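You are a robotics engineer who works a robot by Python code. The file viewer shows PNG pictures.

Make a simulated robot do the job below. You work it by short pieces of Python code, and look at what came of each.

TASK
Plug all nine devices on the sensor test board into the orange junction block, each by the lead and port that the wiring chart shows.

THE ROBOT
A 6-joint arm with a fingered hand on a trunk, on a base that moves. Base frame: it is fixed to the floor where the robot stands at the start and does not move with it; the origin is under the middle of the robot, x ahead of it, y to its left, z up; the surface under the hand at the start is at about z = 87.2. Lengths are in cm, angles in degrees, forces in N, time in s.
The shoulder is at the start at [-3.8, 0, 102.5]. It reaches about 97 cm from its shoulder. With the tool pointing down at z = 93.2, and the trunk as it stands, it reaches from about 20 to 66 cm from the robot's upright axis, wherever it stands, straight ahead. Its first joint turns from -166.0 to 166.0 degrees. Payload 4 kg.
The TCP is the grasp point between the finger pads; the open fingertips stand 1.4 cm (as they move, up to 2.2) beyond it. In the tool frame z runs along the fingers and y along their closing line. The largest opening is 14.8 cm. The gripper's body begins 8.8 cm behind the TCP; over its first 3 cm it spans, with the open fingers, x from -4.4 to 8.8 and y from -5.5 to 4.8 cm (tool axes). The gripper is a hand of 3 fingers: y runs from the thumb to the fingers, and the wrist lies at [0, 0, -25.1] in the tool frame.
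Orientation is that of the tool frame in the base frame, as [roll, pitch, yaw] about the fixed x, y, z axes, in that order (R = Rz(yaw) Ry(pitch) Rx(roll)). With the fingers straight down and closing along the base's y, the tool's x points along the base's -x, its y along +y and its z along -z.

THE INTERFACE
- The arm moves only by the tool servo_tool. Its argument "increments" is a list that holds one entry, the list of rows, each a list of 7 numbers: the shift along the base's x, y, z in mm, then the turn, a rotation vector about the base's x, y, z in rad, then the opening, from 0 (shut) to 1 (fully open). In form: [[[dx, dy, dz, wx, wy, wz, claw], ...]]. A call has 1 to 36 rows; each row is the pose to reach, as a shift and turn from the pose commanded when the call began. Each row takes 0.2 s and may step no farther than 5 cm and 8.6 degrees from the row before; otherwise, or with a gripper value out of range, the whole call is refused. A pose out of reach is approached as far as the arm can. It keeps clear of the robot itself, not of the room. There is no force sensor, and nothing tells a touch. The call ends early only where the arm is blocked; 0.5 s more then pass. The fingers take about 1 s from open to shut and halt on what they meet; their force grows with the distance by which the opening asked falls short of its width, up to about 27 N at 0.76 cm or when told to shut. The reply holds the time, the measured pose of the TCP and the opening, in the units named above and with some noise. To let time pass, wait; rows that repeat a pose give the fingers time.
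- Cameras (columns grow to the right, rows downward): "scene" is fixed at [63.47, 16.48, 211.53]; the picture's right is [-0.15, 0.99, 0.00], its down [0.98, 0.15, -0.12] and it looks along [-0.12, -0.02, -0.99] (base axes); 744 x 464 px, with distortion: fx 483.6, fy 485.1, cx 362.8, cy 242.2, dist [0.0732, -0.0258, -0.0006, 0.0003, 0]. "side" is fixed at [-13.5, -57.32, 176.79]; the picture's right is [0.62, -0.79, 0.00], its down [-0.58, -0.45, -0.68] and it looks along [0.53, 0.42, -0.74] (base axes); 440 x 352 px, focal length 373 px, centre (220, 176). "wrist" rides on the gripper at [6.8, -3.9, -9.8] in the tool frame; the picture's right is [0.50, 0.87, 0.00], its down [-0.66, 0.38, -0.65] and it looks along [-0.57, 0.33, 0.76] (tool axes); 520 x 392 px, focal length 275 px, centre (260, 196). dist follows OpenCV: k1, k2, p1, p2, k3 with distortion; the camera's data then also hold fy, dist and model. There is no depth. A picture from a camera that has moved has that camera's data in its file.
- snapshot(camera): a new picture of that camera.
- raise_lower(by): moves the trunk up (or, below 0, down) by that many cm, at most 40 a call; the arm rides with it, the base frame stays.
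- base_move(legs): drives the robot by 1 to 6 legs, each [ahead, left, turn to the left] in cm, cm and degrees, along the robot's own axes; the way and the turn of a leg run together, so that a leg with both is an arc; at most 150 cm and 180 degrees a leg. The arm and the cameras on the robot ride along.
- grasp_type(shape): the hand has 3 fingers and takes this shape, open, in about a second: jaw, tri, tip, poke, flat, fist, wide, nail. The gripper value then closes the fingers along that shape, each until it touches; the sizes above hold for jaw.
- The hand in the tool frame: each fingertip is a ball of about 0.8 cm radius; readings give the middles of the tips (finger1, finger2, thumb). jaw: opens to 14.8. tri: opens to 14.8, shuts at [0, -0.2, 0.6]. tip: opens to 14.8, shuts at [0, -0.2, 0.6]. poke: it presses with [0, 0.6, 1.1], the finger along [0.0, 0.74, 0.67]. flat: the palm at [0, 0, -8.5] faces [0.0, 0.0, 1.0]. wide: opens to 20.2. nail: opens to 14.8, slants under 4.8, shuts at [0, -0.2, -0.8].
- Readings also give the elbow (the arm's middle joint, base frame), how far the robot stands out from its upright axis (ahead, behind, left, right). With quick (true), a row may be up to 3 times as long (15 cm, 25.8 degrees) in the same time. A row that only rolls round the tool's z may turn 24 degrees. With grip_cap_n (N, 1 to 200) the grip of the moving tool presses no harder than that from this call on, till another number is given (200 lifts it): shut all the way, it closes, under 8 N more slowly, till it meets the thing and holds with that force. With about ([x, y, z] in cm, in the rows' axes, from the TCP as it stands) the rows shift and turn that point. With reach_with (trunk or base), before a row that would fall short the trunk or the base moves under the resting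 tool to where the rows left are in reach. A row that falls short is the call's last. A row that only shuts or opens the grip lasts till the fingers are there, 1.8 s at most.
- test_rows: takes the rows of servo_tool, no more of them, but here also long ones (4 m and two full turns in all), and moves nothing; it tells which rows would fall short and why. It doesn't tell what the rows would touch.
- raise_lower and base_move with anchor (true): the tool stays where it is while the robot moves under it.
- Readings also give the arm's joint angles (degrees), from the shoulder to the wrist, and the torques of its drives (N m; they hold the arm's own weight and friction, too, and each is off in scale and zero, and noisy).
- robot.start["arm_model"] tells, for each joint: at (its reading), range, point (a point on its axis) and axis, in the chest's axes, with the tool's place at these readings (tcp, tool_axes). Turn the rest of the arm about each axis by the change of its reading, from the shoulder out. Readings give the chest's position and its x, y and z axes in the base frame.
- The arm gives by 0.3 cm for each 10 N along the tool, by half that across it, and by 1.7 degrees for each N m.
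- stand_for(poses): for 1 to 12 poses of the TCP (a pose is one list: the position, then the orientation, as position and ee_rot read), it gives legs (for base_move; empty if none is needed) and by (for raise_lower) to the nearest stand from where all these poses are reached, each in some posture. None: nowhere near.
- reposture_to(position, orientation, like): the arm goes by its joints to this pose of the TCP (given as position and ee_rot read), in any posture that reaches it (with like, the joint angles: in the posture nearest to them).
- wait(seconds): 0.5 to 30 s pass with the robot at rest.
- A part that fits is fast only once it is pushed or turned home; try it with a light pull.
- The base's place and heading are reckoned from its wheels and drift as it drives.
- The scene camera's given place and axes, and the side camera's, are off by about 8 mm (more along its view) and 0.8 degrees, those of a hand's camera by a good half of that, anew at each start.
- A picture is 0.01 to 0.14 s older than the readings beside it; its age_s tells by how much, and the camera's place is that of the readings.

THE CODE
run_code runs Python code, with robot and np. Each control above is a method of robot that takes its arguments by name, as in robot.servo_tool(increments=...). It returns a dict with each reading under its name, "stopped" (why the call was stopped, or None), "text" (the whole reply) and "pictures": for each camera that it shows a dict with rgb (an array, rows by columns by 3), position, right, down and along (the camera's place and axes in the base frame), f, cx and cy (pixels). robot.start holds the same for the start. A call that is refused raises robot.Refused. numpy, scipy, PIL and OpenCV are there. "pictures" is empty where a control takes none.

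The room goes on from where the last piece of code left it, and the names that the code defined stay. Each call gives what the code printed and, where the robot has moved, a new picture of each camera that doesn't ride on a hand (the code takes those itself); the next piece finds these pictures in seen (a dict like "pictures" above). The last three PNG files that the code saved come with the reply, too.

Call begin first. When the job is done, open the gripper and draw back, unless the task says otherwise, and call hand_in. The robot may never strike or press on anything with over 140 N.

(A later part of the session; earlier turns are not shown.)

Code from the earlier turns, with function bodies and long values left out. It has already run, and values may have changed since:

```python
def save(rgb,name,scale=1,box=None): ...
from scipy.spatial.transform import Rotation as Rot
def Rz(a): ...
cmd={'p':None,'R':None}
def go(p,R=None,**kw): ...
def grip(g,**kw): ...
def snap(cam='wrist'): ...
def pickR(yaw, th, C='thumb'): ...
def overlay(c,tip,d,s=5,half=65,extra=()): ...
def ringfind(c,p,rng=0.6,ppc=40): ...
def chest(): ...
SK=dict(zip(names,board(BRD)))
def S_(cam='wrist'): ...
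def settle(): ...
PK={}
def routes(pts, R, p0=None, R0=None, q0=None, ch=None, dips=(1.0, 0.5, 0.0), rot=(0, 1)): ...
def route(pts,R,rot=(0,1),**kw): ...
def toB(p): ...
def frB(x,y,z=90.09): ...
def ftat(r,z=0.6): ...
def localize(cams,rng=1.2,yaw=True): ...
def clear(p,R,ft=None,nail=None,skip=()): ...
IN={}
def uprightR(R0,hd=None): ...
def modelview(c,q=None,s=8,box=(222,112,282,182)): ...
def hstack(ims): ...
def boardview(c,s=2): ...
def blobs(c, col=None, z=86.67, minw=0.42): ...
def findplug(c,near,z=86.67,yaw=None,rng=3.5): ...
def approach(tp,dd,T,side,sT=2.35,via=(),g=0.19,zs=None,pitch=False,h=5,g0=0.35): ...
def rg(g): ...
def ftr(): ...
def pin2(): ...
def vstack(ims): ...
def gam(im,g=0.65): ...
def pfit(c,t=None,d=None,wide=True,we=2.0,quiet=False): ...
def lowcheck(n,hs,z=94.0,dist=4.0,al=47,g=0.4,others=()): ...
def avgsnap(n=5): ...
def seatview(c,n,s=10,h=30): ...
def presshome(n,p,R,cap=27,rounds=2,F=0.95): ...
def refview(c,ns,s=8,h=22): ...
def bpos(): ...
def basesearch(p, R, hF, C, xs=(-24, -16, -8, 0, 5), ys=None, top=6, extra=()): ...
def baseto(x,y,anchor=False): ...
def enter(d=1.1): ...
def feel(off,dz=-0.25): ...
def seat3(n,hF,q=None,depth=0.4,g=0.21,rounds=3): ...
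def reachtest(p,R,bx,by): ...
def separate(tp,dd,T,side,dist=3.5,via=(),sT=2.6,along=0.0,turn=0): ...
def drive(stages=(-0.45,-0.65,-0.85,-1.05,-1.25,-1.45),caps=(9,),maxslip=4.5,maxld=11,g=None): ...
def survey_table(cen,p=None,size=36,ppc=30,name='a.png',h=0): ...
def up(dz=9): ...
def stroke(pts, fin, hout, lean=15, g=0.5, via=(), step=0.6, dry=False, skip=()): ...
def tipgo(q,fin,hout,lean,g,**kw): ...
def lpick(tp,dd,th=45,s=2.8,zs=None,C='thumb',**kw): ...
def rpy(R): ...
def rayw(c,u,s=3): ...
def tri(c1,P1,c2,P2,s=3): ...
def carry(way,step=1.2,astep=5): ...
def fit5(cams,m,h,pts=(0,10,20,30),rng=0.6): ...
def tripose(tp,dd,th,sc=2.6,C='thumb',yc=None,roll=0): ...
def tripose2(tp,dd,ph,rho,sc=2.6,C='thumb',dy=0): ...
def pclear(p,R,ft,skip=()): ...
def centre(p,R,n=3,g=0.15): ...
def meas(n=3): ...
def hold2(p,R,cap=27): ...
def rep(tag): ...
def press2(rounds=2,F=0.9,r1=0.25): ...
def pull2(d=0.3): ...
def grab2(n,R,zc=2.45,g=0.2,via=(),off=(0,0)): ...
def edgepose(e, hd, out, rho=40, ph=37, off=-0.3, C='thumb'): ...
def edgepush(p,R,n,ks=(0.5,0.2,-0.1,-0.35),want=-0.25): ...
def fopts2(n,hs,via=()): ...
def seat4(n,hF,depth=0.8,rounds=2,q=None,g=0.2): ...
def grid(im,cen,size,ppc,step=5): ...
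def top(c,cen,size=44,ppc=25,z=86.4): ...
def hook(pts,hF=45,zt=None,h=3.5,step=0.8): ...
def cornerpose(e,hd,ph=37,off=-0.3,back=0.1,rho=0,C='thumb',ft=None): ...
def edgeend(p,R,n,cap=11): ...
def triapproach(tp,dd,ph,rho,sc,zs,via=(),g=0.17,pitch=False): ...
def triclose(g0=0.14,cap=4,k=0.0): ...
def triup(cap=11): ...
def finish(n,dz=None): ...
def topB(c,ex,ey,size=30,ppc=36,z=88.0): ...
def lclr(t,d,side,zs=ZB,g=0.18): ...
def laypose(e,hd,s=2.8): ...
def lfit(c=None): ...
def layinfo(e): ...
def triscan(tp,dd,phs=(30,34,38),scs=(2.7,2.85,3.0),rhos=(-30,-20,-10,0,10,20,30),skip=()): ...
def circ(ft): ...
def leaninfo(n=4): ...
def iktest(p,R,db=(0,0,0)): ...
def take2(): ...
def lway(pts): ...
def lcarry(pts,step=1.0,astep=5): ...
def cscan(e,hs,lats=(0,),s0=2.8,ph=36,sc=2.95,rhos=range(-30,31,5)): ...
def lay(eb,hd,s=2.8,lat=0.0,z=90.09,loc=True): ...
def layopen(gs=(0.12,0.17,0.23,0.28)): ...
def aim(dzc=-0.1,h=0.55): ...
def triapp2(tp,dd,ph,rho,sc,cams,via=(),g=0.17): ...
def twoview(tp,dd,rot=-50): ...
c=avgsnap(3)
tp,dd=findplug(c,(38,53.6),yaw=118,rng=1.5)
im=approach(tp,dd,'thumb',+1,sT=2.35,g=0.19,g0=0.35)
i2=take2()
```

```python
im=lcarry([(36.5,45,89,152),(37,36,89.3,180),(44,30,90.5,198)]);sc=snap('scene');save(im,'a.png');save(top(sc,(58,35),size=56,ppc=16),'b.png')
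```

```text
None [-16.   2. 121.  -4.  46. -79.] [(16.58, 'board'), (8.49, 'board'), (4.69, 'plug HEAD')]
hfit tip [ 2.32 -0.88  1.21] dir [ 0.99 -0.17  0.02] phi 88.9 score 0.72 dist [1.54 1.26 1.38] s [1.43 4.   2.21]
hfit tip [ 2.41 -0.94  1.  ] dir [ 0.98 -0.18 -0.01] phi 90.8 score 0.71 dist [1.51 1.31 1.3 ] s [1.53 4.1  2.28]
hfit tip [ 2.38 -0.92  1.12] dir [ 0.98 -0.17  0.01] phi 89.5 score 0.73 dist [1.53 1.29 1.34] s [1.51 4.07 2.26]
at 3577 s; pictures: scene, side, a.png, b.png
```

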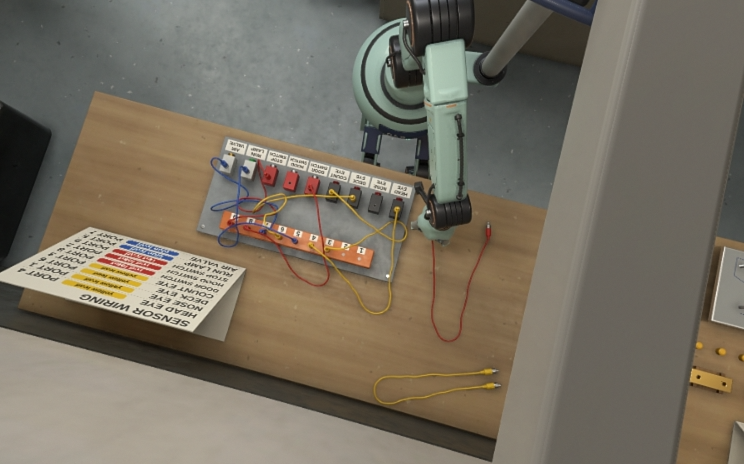

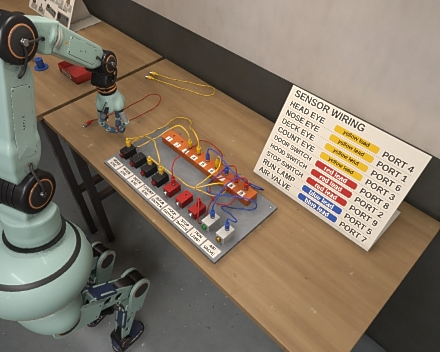

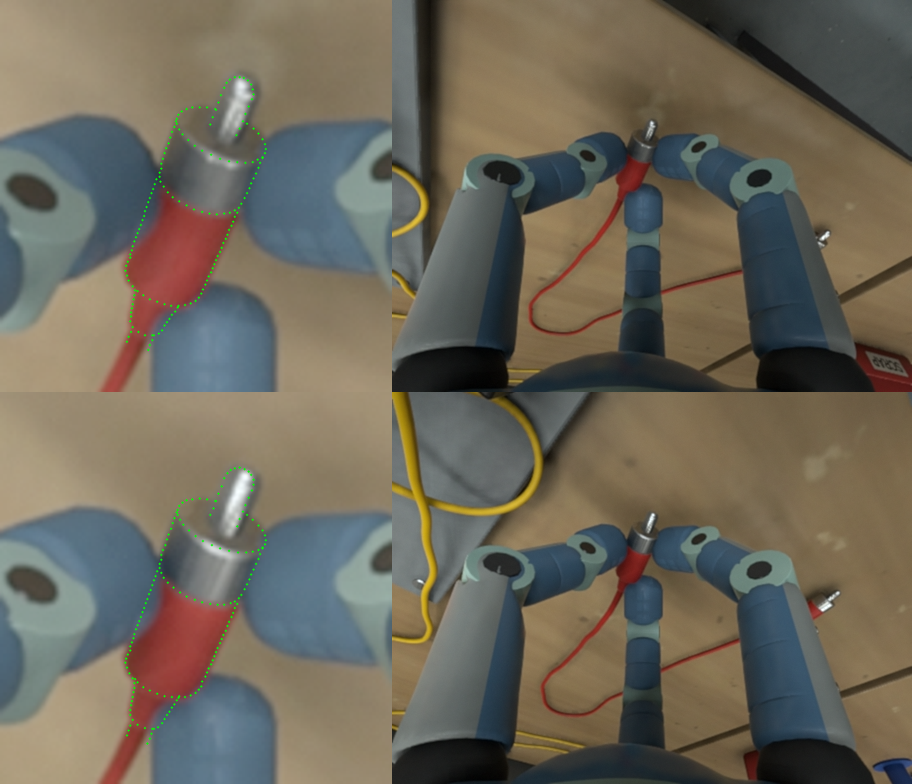

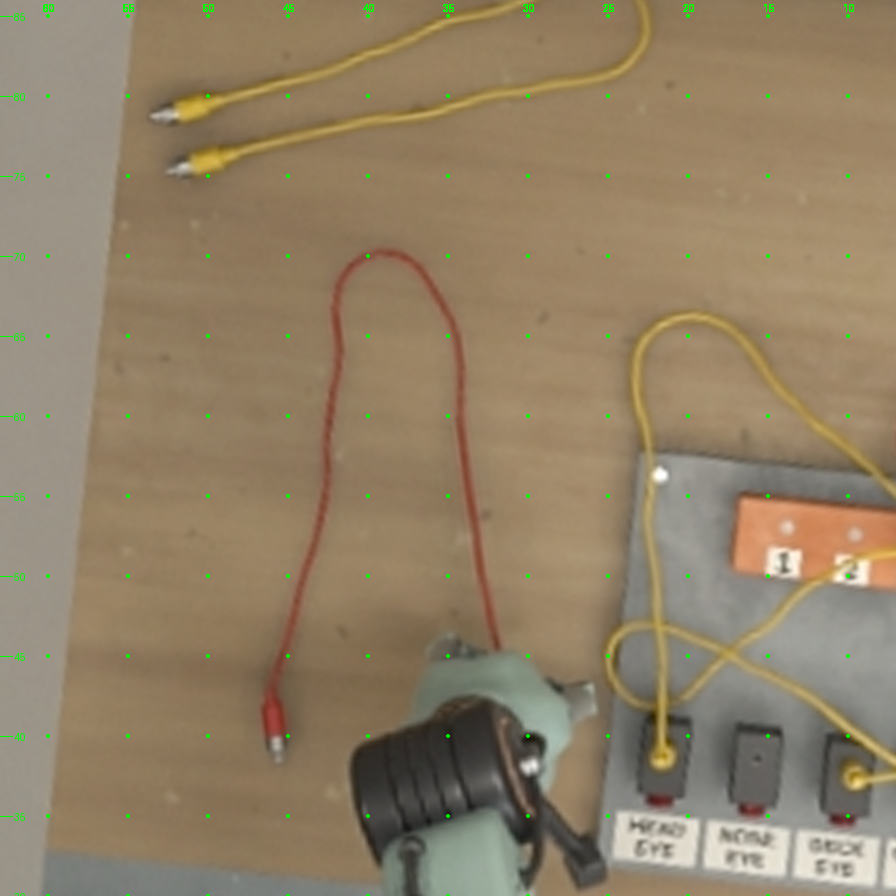

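```python
eB=frB(1.5,19.9)
im=lcarry([(51,25,93,208),(eB[0],eB[1],92.6,220)]);sc=snap('scene');save(im,'a.png');save(top(sc,(58,30),size=56,ppc=16),'b.png');save(boardview(S_(),2),'c.png')
```

```text
None [   6.   13.  100.    1.   56. -127.] [(5.82, 'board'), (2.27, 'block')]
hfit tip [ 2.43 -0.94  1.04] dir [ 0.98 -0.18  0.  ] phi 89.9 score 0.72 dist [1.52 1.32 1.3 ] s [1.56 4.12 2.31]
hfit tip [ 2.58 -1.03  0.78] dir [ 0.98 -0.18 -0.02] phi 90.9 score 0.74 dist [1.5  1.43 1.2 ] s [1.72 4.29 2.45]
at 3582 s; pictures: scene, side, a.png, b.png, c.png
```

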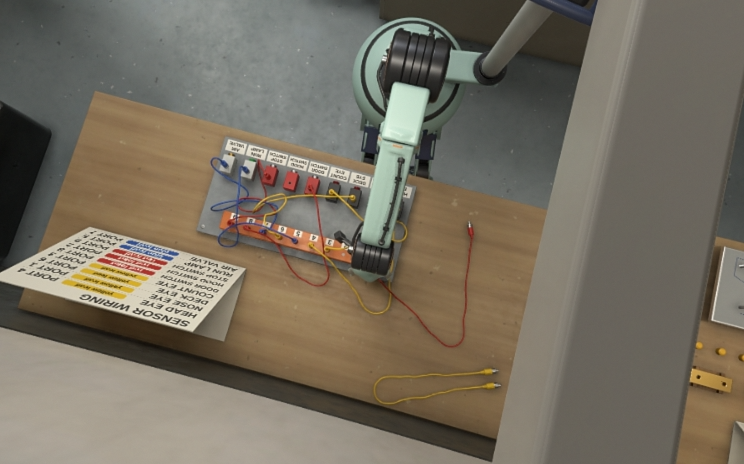

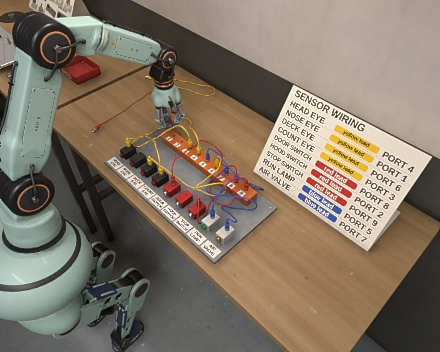

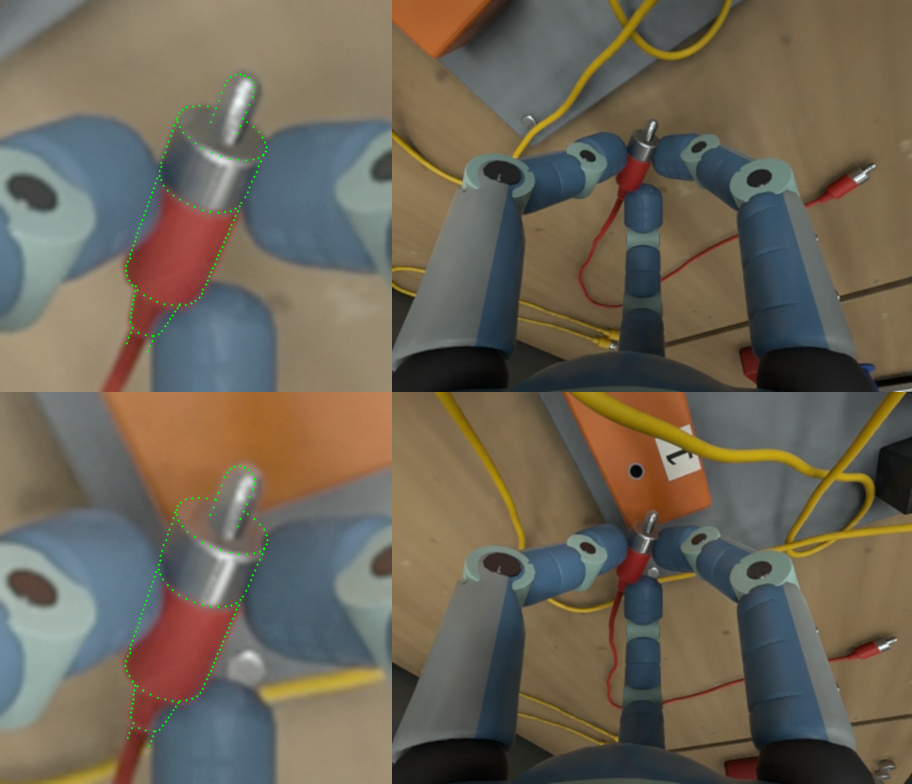

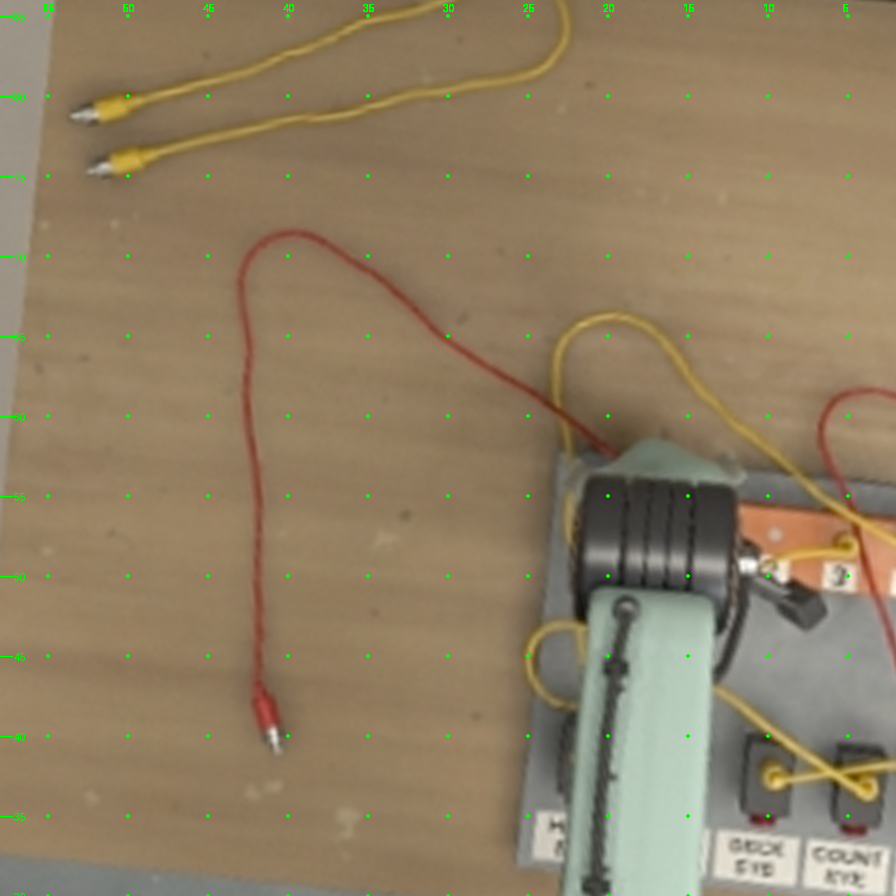

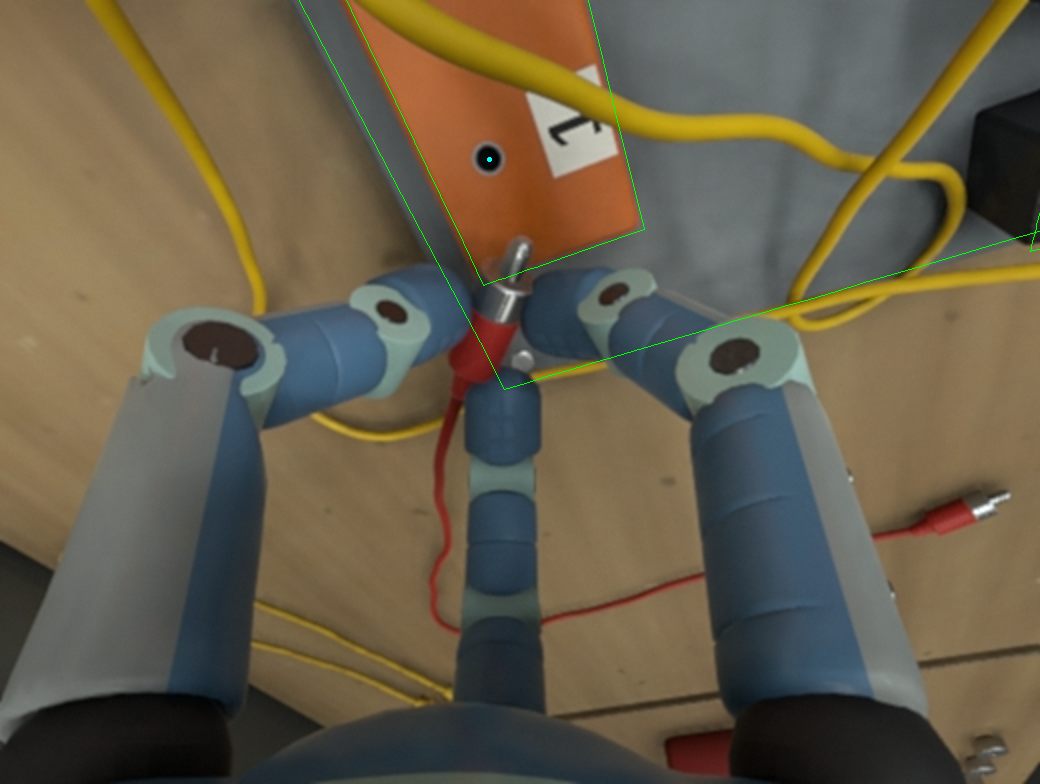

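```python
im=lay((1.45,19.85),230,3.0,0.0,loc=False);save(im,'b.png');tp,dd,im=layopen();save(im,'a.png')
```

```text
hfit tip [ 2.54 -1.01  0.86] dir [ 0.98 -0.18 -0.01] phi 90.6 score 0.73 dist [1.5  1.4  1.22] s [1.69 4.25 2.42]
hfit tip [ 2.56 -1.03  0.81] dir [ 0.98 -0.19 -0.01] phi 90.8 score 0.74 dist [1.5  1.42 1.21] s [1.71 4.27 2.43]
hfit tip [ 2.53 -1.    0.88] dir [ 0.98 -0.18 -0.01] phi 90.6 score 0.74 dist [1.51 1.39 1.23] s [1.67 4.24 2.41]
[54.57 15.8  91.65] (0.22, 'block', 0)
err [ 0.01 -0.15  0.13] corner at s 3.13 lateral -0.10 (left +) axis z 91.21
err [ 0.09 -0.02  0.09] corner at s 2.88 lateral 0.00 (left +) axis z 90.71
[ 0.22 18.16 90.75] -122.3 0.46 corner s 2.04 lat 0.45
at 3589 s; pictures: scene, side, b.png, a.png
```

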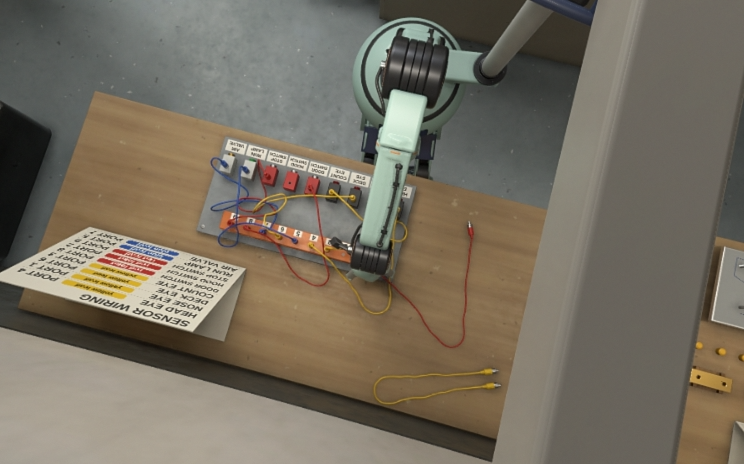

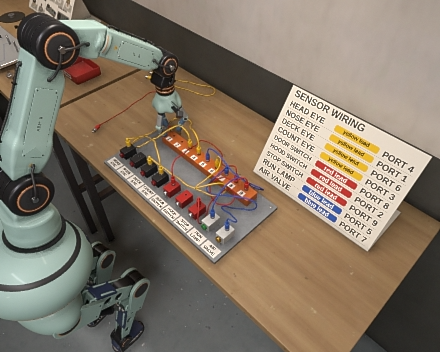

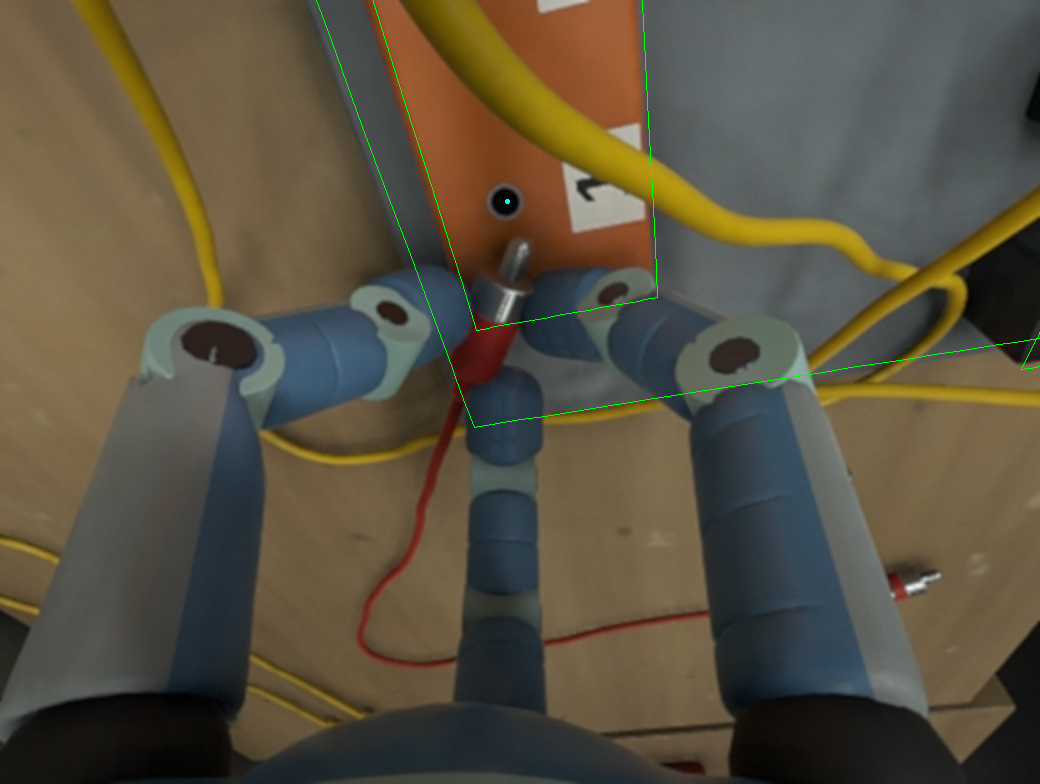

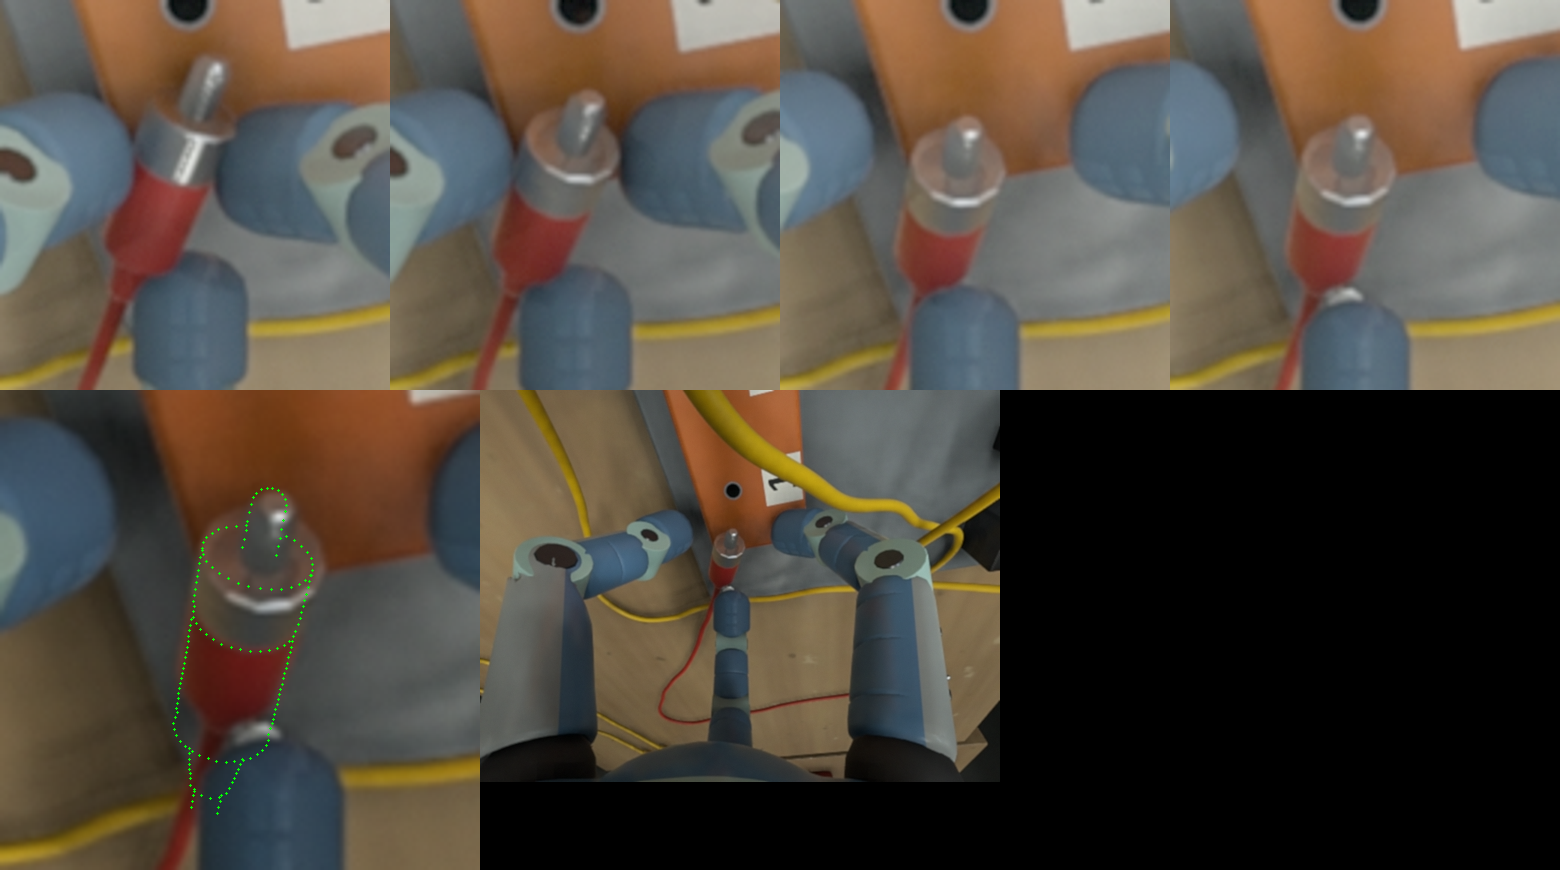

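```python
c1=avgsnap(3);go(cmd['p']+[0,0,3.5],step=1,hold=1);go(cmd['p']+[0,0,0.5],Rz(-70)@cmd['R'],g=0.45,hold=1);settle();c2=avgsnap(3);localize([c1,c2],0.7,yaw=False)
m=eB+[0.3,0.5,0.5];t5,d5=fit5([c1,c2],m-np.array([0,0,0]),234,pts=(-40,-30,-20));print(toB(t5))
save(hstack([overlay(c1,t5,d5,s=4,half=60),overlay(c2,t5,d5,s=4,half=60),c2['rgb']]),'a.png')
```

```text
board shift [-0.06  0.06] yaw 0.00 n 2 res med 0.10 max 0.10
fit5 [53.66 14.05 91.58] hdg -122.2 pitch -20.5 sc 0.66 mid z 90.63
[ 0.26 17.92 91.58]
at 3593 s; pictures: scene, side, a.png
```

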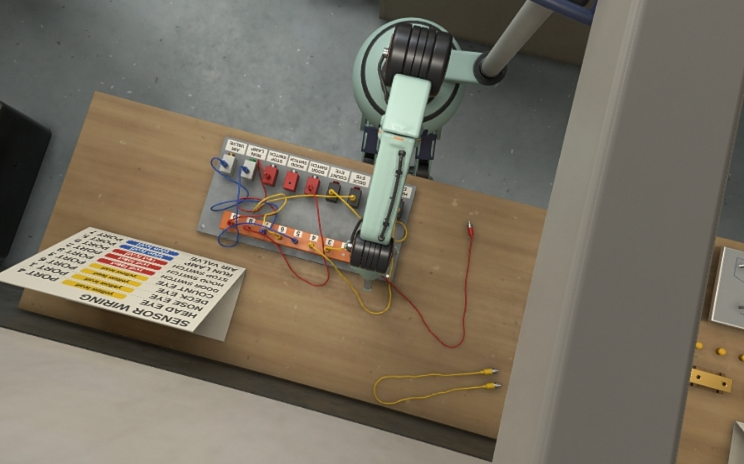

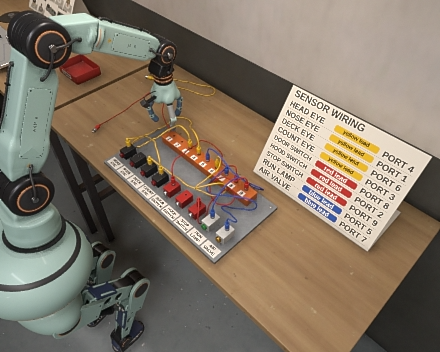

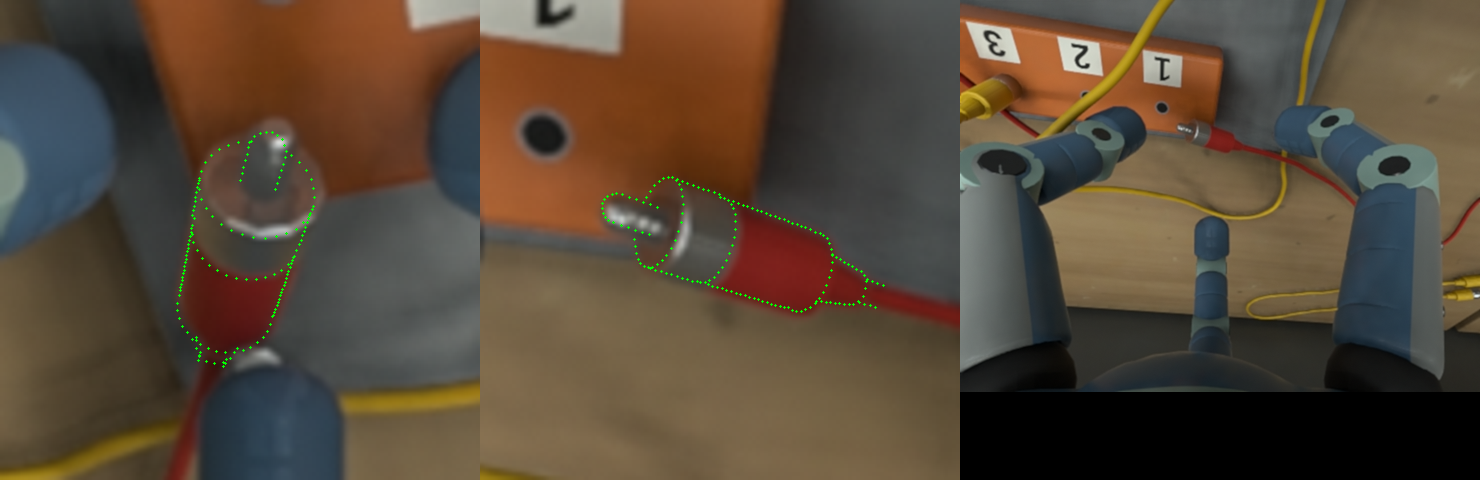

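```python
cp,cR=chest();via=[cmd['p']+[0,0,2]]
for ph in (42,46,50,54):
    for rho in (-20,0,20):
        p,R=tripose2(t5,d5,ph,rho,2.7);n=Rot.from_rotvec(d5*np.radians(rho)).apply(np.cross(np.cross(d5,[0,0,1.]),d5));w,Q,d=routes(via+[p+4*n],R)
        print(ph,rho,clear(p,R,ftat(1.35))[:2],clear(p,R,ftat(rg(0.15)))[:2],iktest(p,R),Q[-1].round() if w else 'no')
```

```text
42 -20 (-0.17, 'block') (0.2, 'block') (array([-11.,  57.,  52., -39., 122., -54.]), np.float64(0.0)) no
42 0 (0.05, 'block') (0.32, 'block') (array([-14.,  49.,  68., -45., 109., -34.]), np.float64(0.0)) [-15.  47.  65. -45. 113. -37.]
42 20 (-0.16, 'block') (0.04, 'block') (array([-18.,  44.,  81., -53., 101., -14.]), np.float64(0.01)) [-20.  41.  81. -53. 104. -16.]
46 -20 (-0.15, 'block') (0.23, 'block') (array([-10.,  55.,  54., -37., 119., -53.]), np.float64(0.0)) no
46 0 (0.06, 'block') (0.32, 'block') (array([-14.,  46.,  70., -43., 106., -34.]), np.float64(0.0)) [-15.  45.  67. -43. 110. -37.]
46 20 (-0.17, 'block') (0.05, 'block') (array([-18.,  41.,  84., -52.,  97., -14.]), np.float64(0.0)) [-20.  38.  83. -51. 100. -16.]
50 -20 (-0.14, 'block') (0.25, 'block') (array([ -9.,  53.,  55., -34., 117., -52.]), np.float64(0.0)) no
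50 0 (0.07, 'block') (0.3, 'block') (array([-14.,  44.,  72., -41., 103., -35.]), np.float64(0.0)) [-15.  42.  69. -41. 107. -37.]
50 20 (-0.2, 'block') (0.03, 'block') (array([-18.,  38.,  86., -51.,  93., -14.]), np.float64(0.0)) [-20.  35.  86. -51.  96. -16.]
54 -20 (-0.12, 'block') (0.26, 'block') (array([ -8.,  51.,  56., -31., 115., -52.]), np.float64(0.01)) no
54 0 (0.08, 'block') (0.27, 'block') (array([-13.,  41.,  74., -39.,  99., -35.]), np.float64(0.0)) [-14.  40.  71. -39. 104. -37.]
54 20 (-0.25, 'block') (-0.03, 'block') (array([-18.,  35.,  89., -51.,  89., -15.]), np.float64(0.0)) [-20.  32.  88. -50.  93. -16.]
at 3593 s; pictures: none, as the robot has not moved
```

```python
im=triapp2(t5,d5,44,3,2.7,[c1,c2],via);save(im,'b.png')
im=triclose();save(im,'a.png');print(pin2(),ftr())
```

```text
fit5 [53.63 14.01 91.71] hdg -122.2 pitch -21.1 sc 0.70 mid z 90.74
1.9 off [-0.03 -0.04  0.1 ] (0.23, 'block', 0) (-0.0, 'block', 0)
fit5 [53.67 14.03 91.66] hdg -122.3 pitch -20.8 sc 0.68 mid z 90.70
0.9 off [ 0.05  0.01 -0.04] (0.26, 'block', 0) (0.01, 'block', 0)
load [-0.2  0.3] err [0.05 0.04 0.13]
fit [ 0.1  -0.87  2.85] s 2.69 off -0.51 skew 0 gap 2.36 F 1.32 phi 24 sc 0.70 [1.38 1.34 1.31]
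[[1.18, 0.71, 0.57], [-1.18, 0.63, 0.6], [0.0, -1.31, 0.55]]
s 2.69 off -0.51 skew 0 gap 2.36 F 1.32 phi 24 [1.38 1.34 1.31]
at 3602 s; pictures: scene, side, b.png, a.png
```

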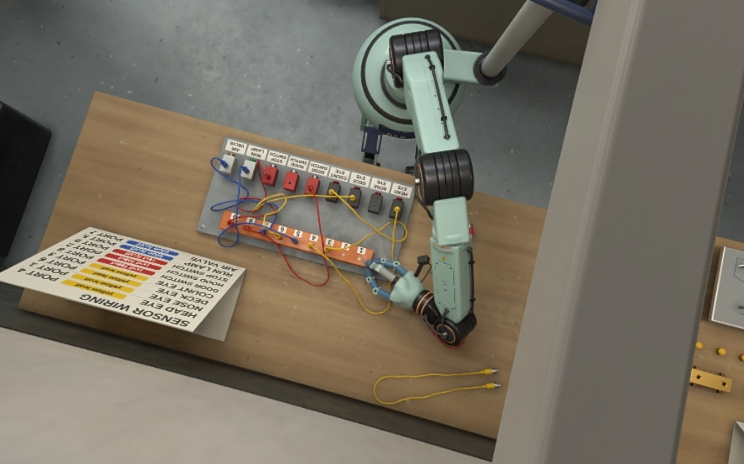

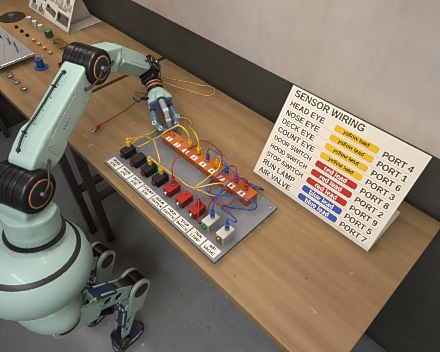

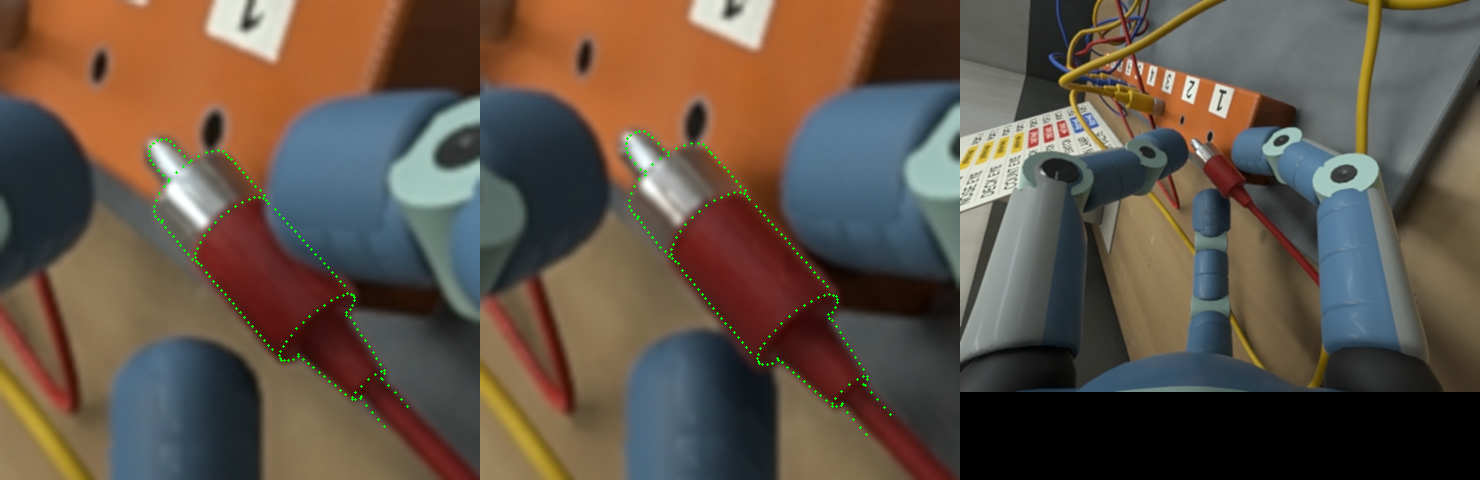

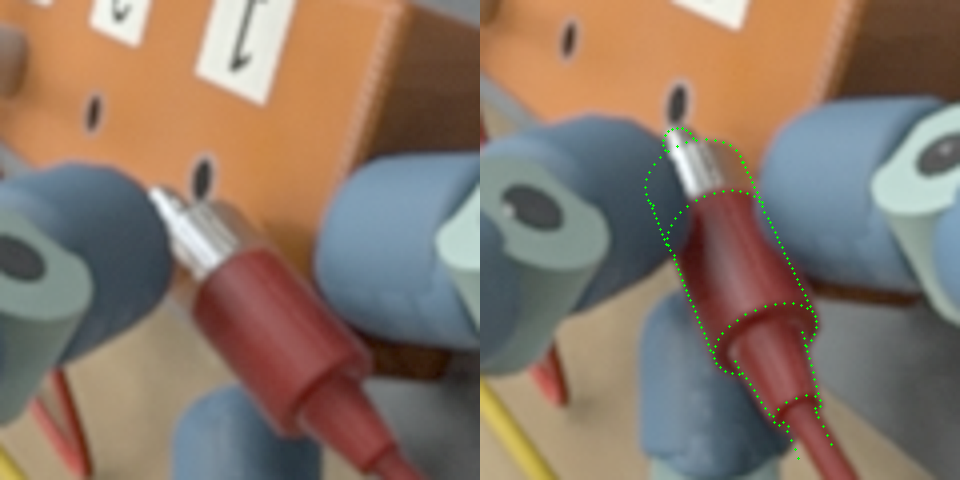

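```python
p,R,n=PK['p'],PK['R'],PK['n'];grip(0,grip_cap_n=7);go(p+1.2*n,R,step=0.4,hold=1)
R1=uprightR(pickR(228,0,'thumb'));Rm=Rot.from_rotvec(0.3*Rot.from_matrix(R1@R.T).as_rotvec()).as_matrix()@R
go(p+[1,1,3.5],Rm,step=0.8,astep=4,hold=1);im=pfit(S_());save(gam(im),'a.png');print(pin2(),ftr())
via=[np.array([59,14,99.])]
fopts2('p2',(172,200,215,228,240),via)
```

```text
fit [ 0.18 -0.68  2.86] s 2.68 off -0.47 skew 2 gap 2.31 F 1.25 phi 20 sc 0.73 [1.38 1.29 1.15]
s 2.68 off -0.47 skew 2 gap 2.31 F 1.25 phi 20 [1.38 1.29 1.15]
172 cam 108 (0.46, 'block') (0.61, 'p3', 9) (0.21, 'p3', 9) (-62, array([ 15.,  -1., 118.,   4.,  32., -10.]))
200 cam 136 (0.46, 'block') (1.51, 'p3', 9) (1.66, 'p3', 8) (-34, array([ 22.,   1., 116.,  24.,  38., -59.]))
215 cam 151 (0.46, 'block') (1.45, 'p3', 16) (1.48, 'p3', 15) (-19, array([ 25.,   3., 113.,  29.,  44., -79.]))
228 cam 164 (0.46, 'block') (0.71, 'p3', 16) (0.76, 'p3', 15) (-6, array([ 26.,   6., 110.,  31.,  50., -93.]))
240 cam 176 (0.46, 'block') (0.03, 'p3', 17) (-0.08, 'p3', 16) (6, array([  27.,    8.,  106.,   30.,   55., -104.]))
at 3606 s; pictures: scene, side, a.png
```

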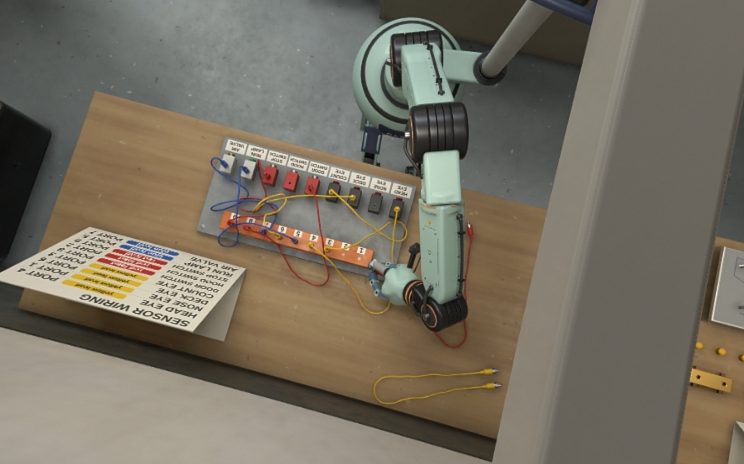

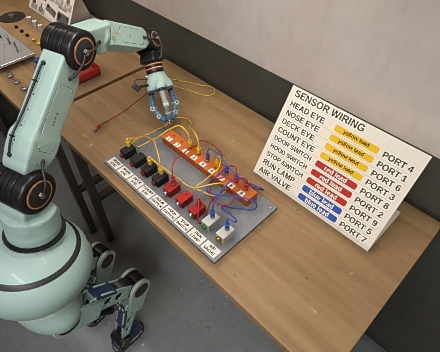

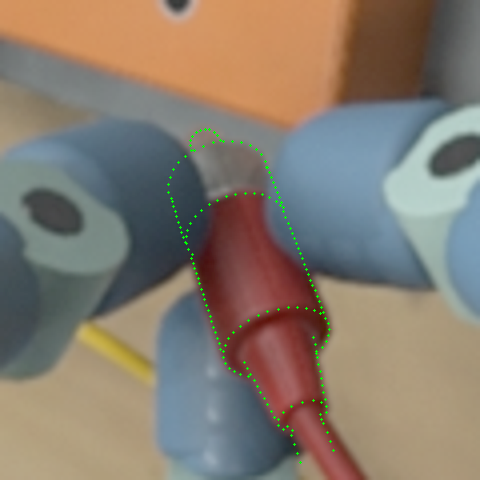

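```python
R=uprightR(pickR(208,0,'thumb'));p=SK['p2']-R@PK['htp']
route([np.array([59,15,98.]),p+[5,2.5,3.5]],R,step=1.5);go(p+[4,2,1.6],R,step=0.8);go(p+[0,0,1.6],R,step=0.6,hold=2);settle();c=avgsnap(3)
im=pfit(c);localize([c],0.7,yaw=False);q,s=ringfind(c,SK['p2'],0.4);print(q-SK['p2'],s,pin2(),ftr())
IN.clear();IN.update(n='p2',q=q if s>1.2 else SK['p2'].copy(),R=uprightR(R),c=c,hF=208);IN['qs']=IN['q'].copy()
save(hstack([gam(im),boardview(c,2)]),'a.png')
```

```text
fit [ 0.06 -0.56  2.93] s 2.67 off -0.50 skew -0 gap 2.31 F 1.25 phi 16 sc 0.63 [1.38 1.29 1.15]
board shift [0.18 0.05] yaw 0.00 n 2 res med 0.01 max 0.01
[-0.   -0.01  0.  ] 1.6812878847122192 s 2.67 off -0.50 skew -0 gap 2.31 F 1.25 phi 16 [1.38 1.29 1.15]
at 3612 s; pictures: scene, side, a.png
```

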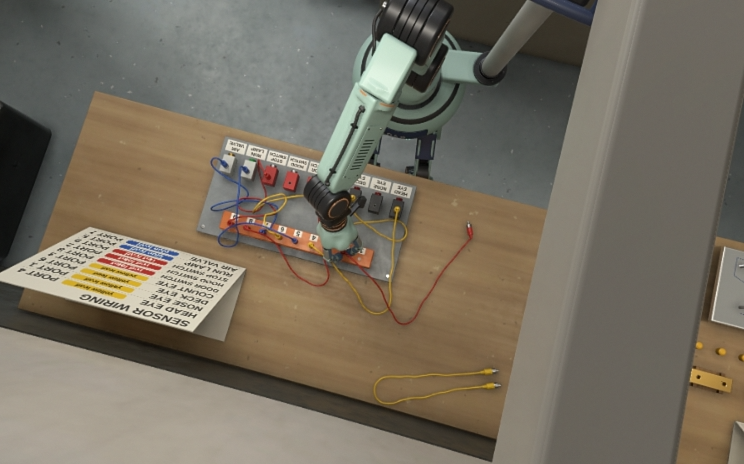

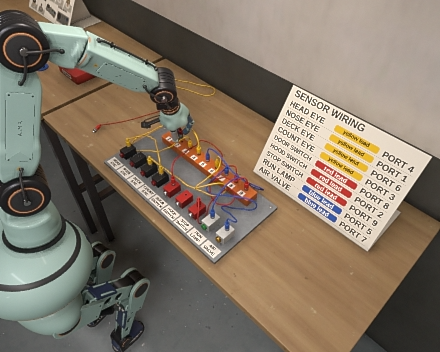

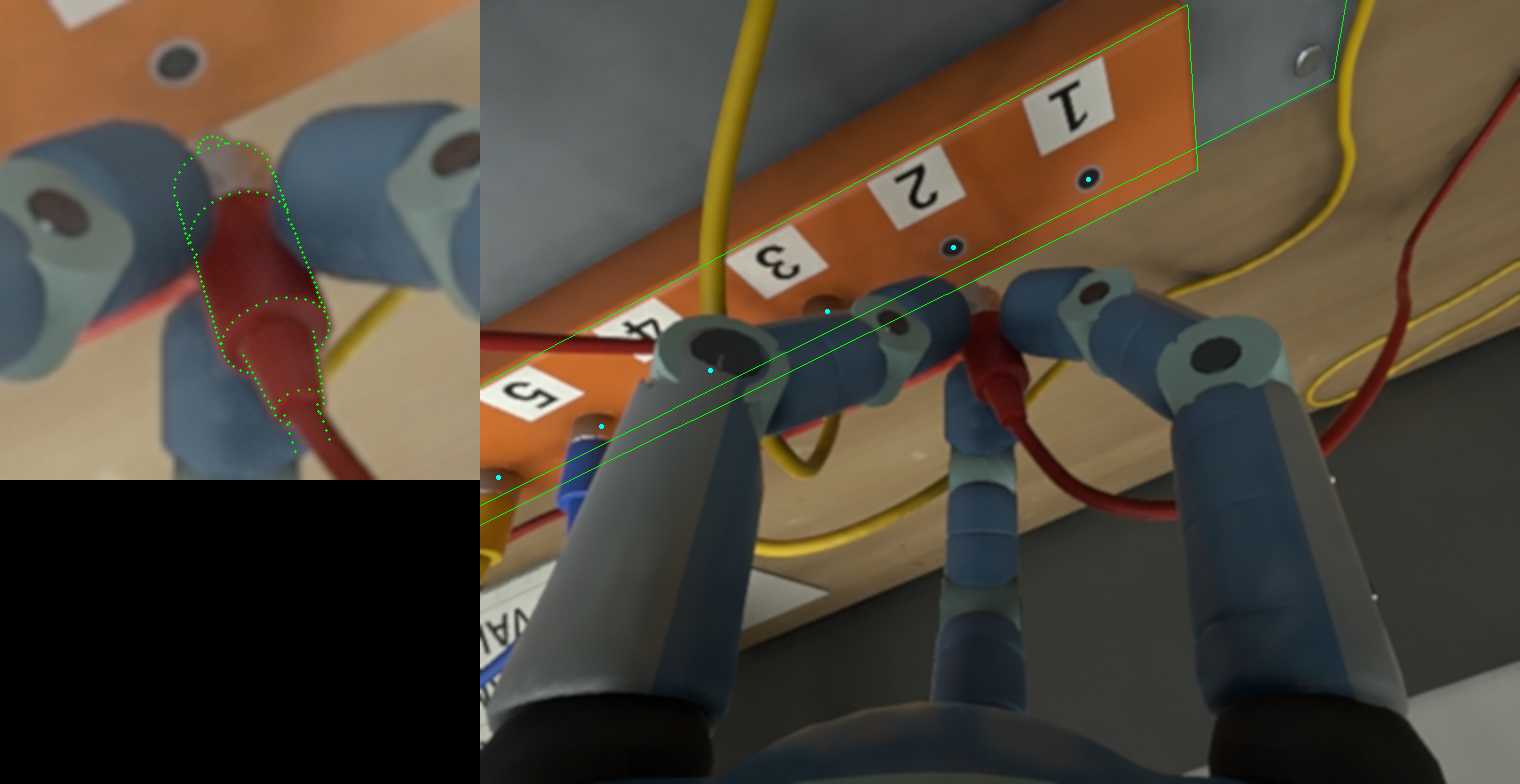

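```python
ts=[];ds=[]
for i in range(3): pfit(avgsnap(2),quiet=True);ts.append(PK['htp']);ds.append(PK['hd'])
PK['htp']=np.mean(ts,0);PK['hd']=np.mean(ds,0)/np.linalg.norm(np.mean(ds,0));print(np.round(ts,2))
i1=aim(dzc=0.0);ld,c=feel((0,0),-0.3);save(vstack([i1,modelview(c,IN['qs'],s=6,box=(200,95,290,175))]),'a.png')
```

```text
[[ 0.07 -0.58  2.93]
 [ 0.07 -0.57  2.93]
 [ 0.08 -0.56  2.93]]
err [-0.04 -0.03  0.01] ring [-0.09 -0.13  0.    1.24]
off [0 0] load 3.0 depth 0.22 [ 0.08 -0.02] slip [3.4 2.8]
at 3617 s; pictures: scene, side, a.png
```

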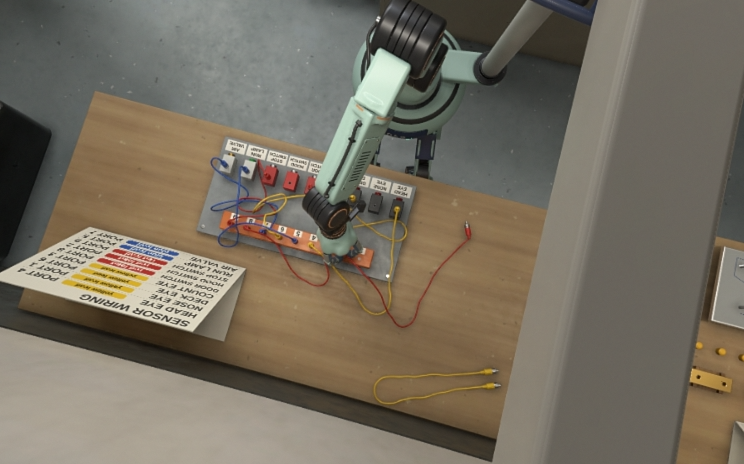

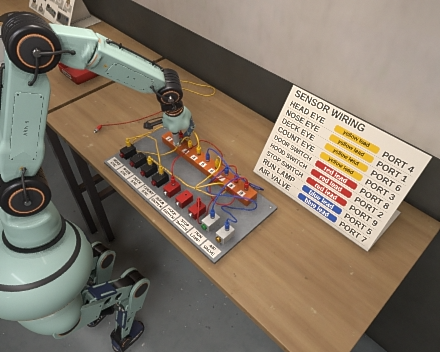

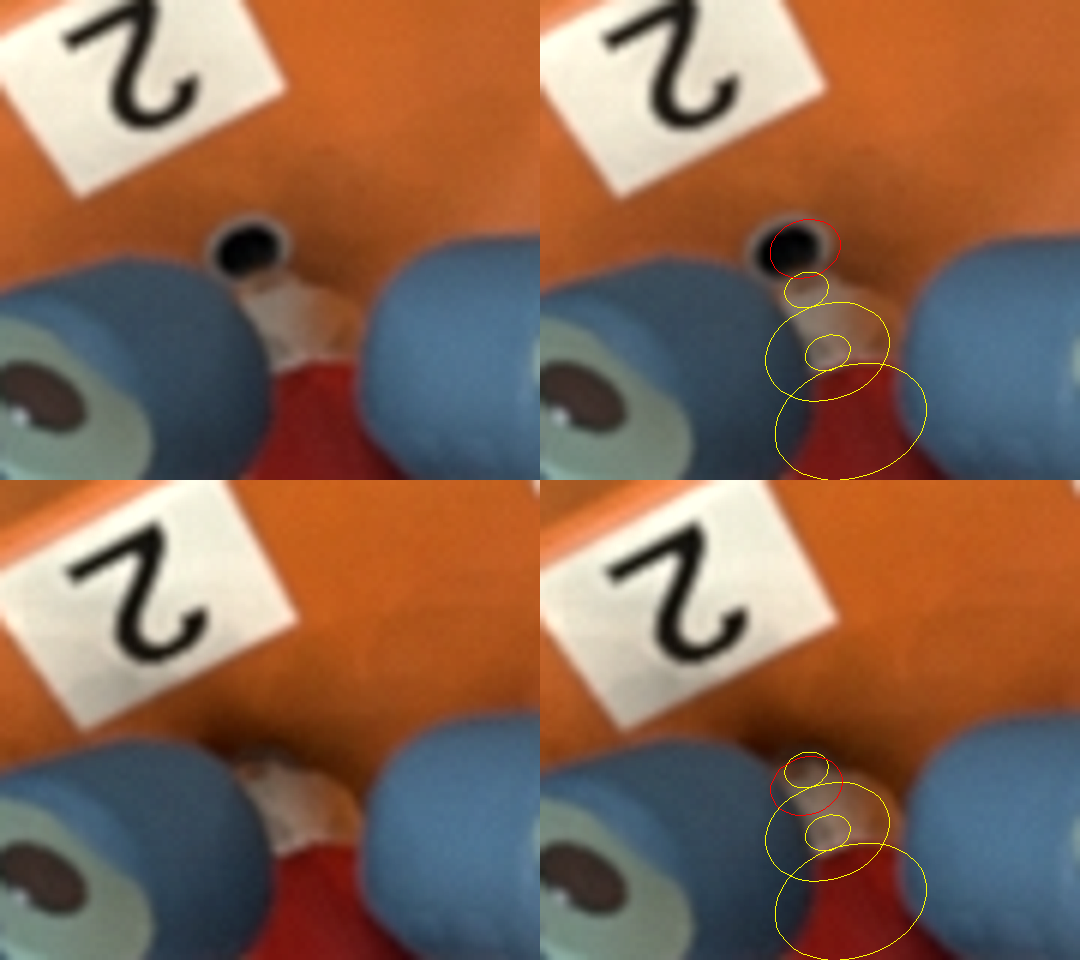

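```python
im=drive(stages=(-0.5,-0.7,-0.85),caps=(11,),maxld=10,maxslip=4);save(im,'a.png');o=leaninfo()
```

```text
fit [ 0.11 -0.63  2.79] s 2.56 off -0.52 skew -2 gap 2.16 F 1.21 phi 18 sc 0.64 [1.38 1.16 1.12]
dz -0.50 depth 0.31 load 2.6 by load 0.42 [-0.07  0.03]
    slip [-0.4 -0.4] s 2.56 off -0.52 skew -2 gap 2.16 F 1.21 phi 19 [1.38 1.16 1.12] clr 1.14 tip [-0.06  0.09 -0.05]
dz -0.70 depth 0.37 load 4.6 by load 0.56 [ 0.02 -0.05]
    slip [-0.4 -0.4] s 2.58 off -0.52 skew -1 gap 2.16 F 1.21 phi 19 [1.38 1.16 1.12] clr 1.08 tip [-0.23  0.01 -0.3 ]
dz -0.85 depth 0.39 load 7.7 by load 0.62 [-0.   -0.14]
    slip [-0.4 -0.4] s 2.52 off -0.52 skew -1 gap 2.16 F 1.22 phi 19 [1.38 1.16 1.12] clr 1.06 tip [-0.13  0.05 -0.34]
tripod centre - socket [-0.04 -0.07  2.14] r 1.22 ring shift [0.31 0.12] 0.79 tool z [ 0.26  0.12 -0.96]
at 3620 s; pictures: scene, side, a.png
```

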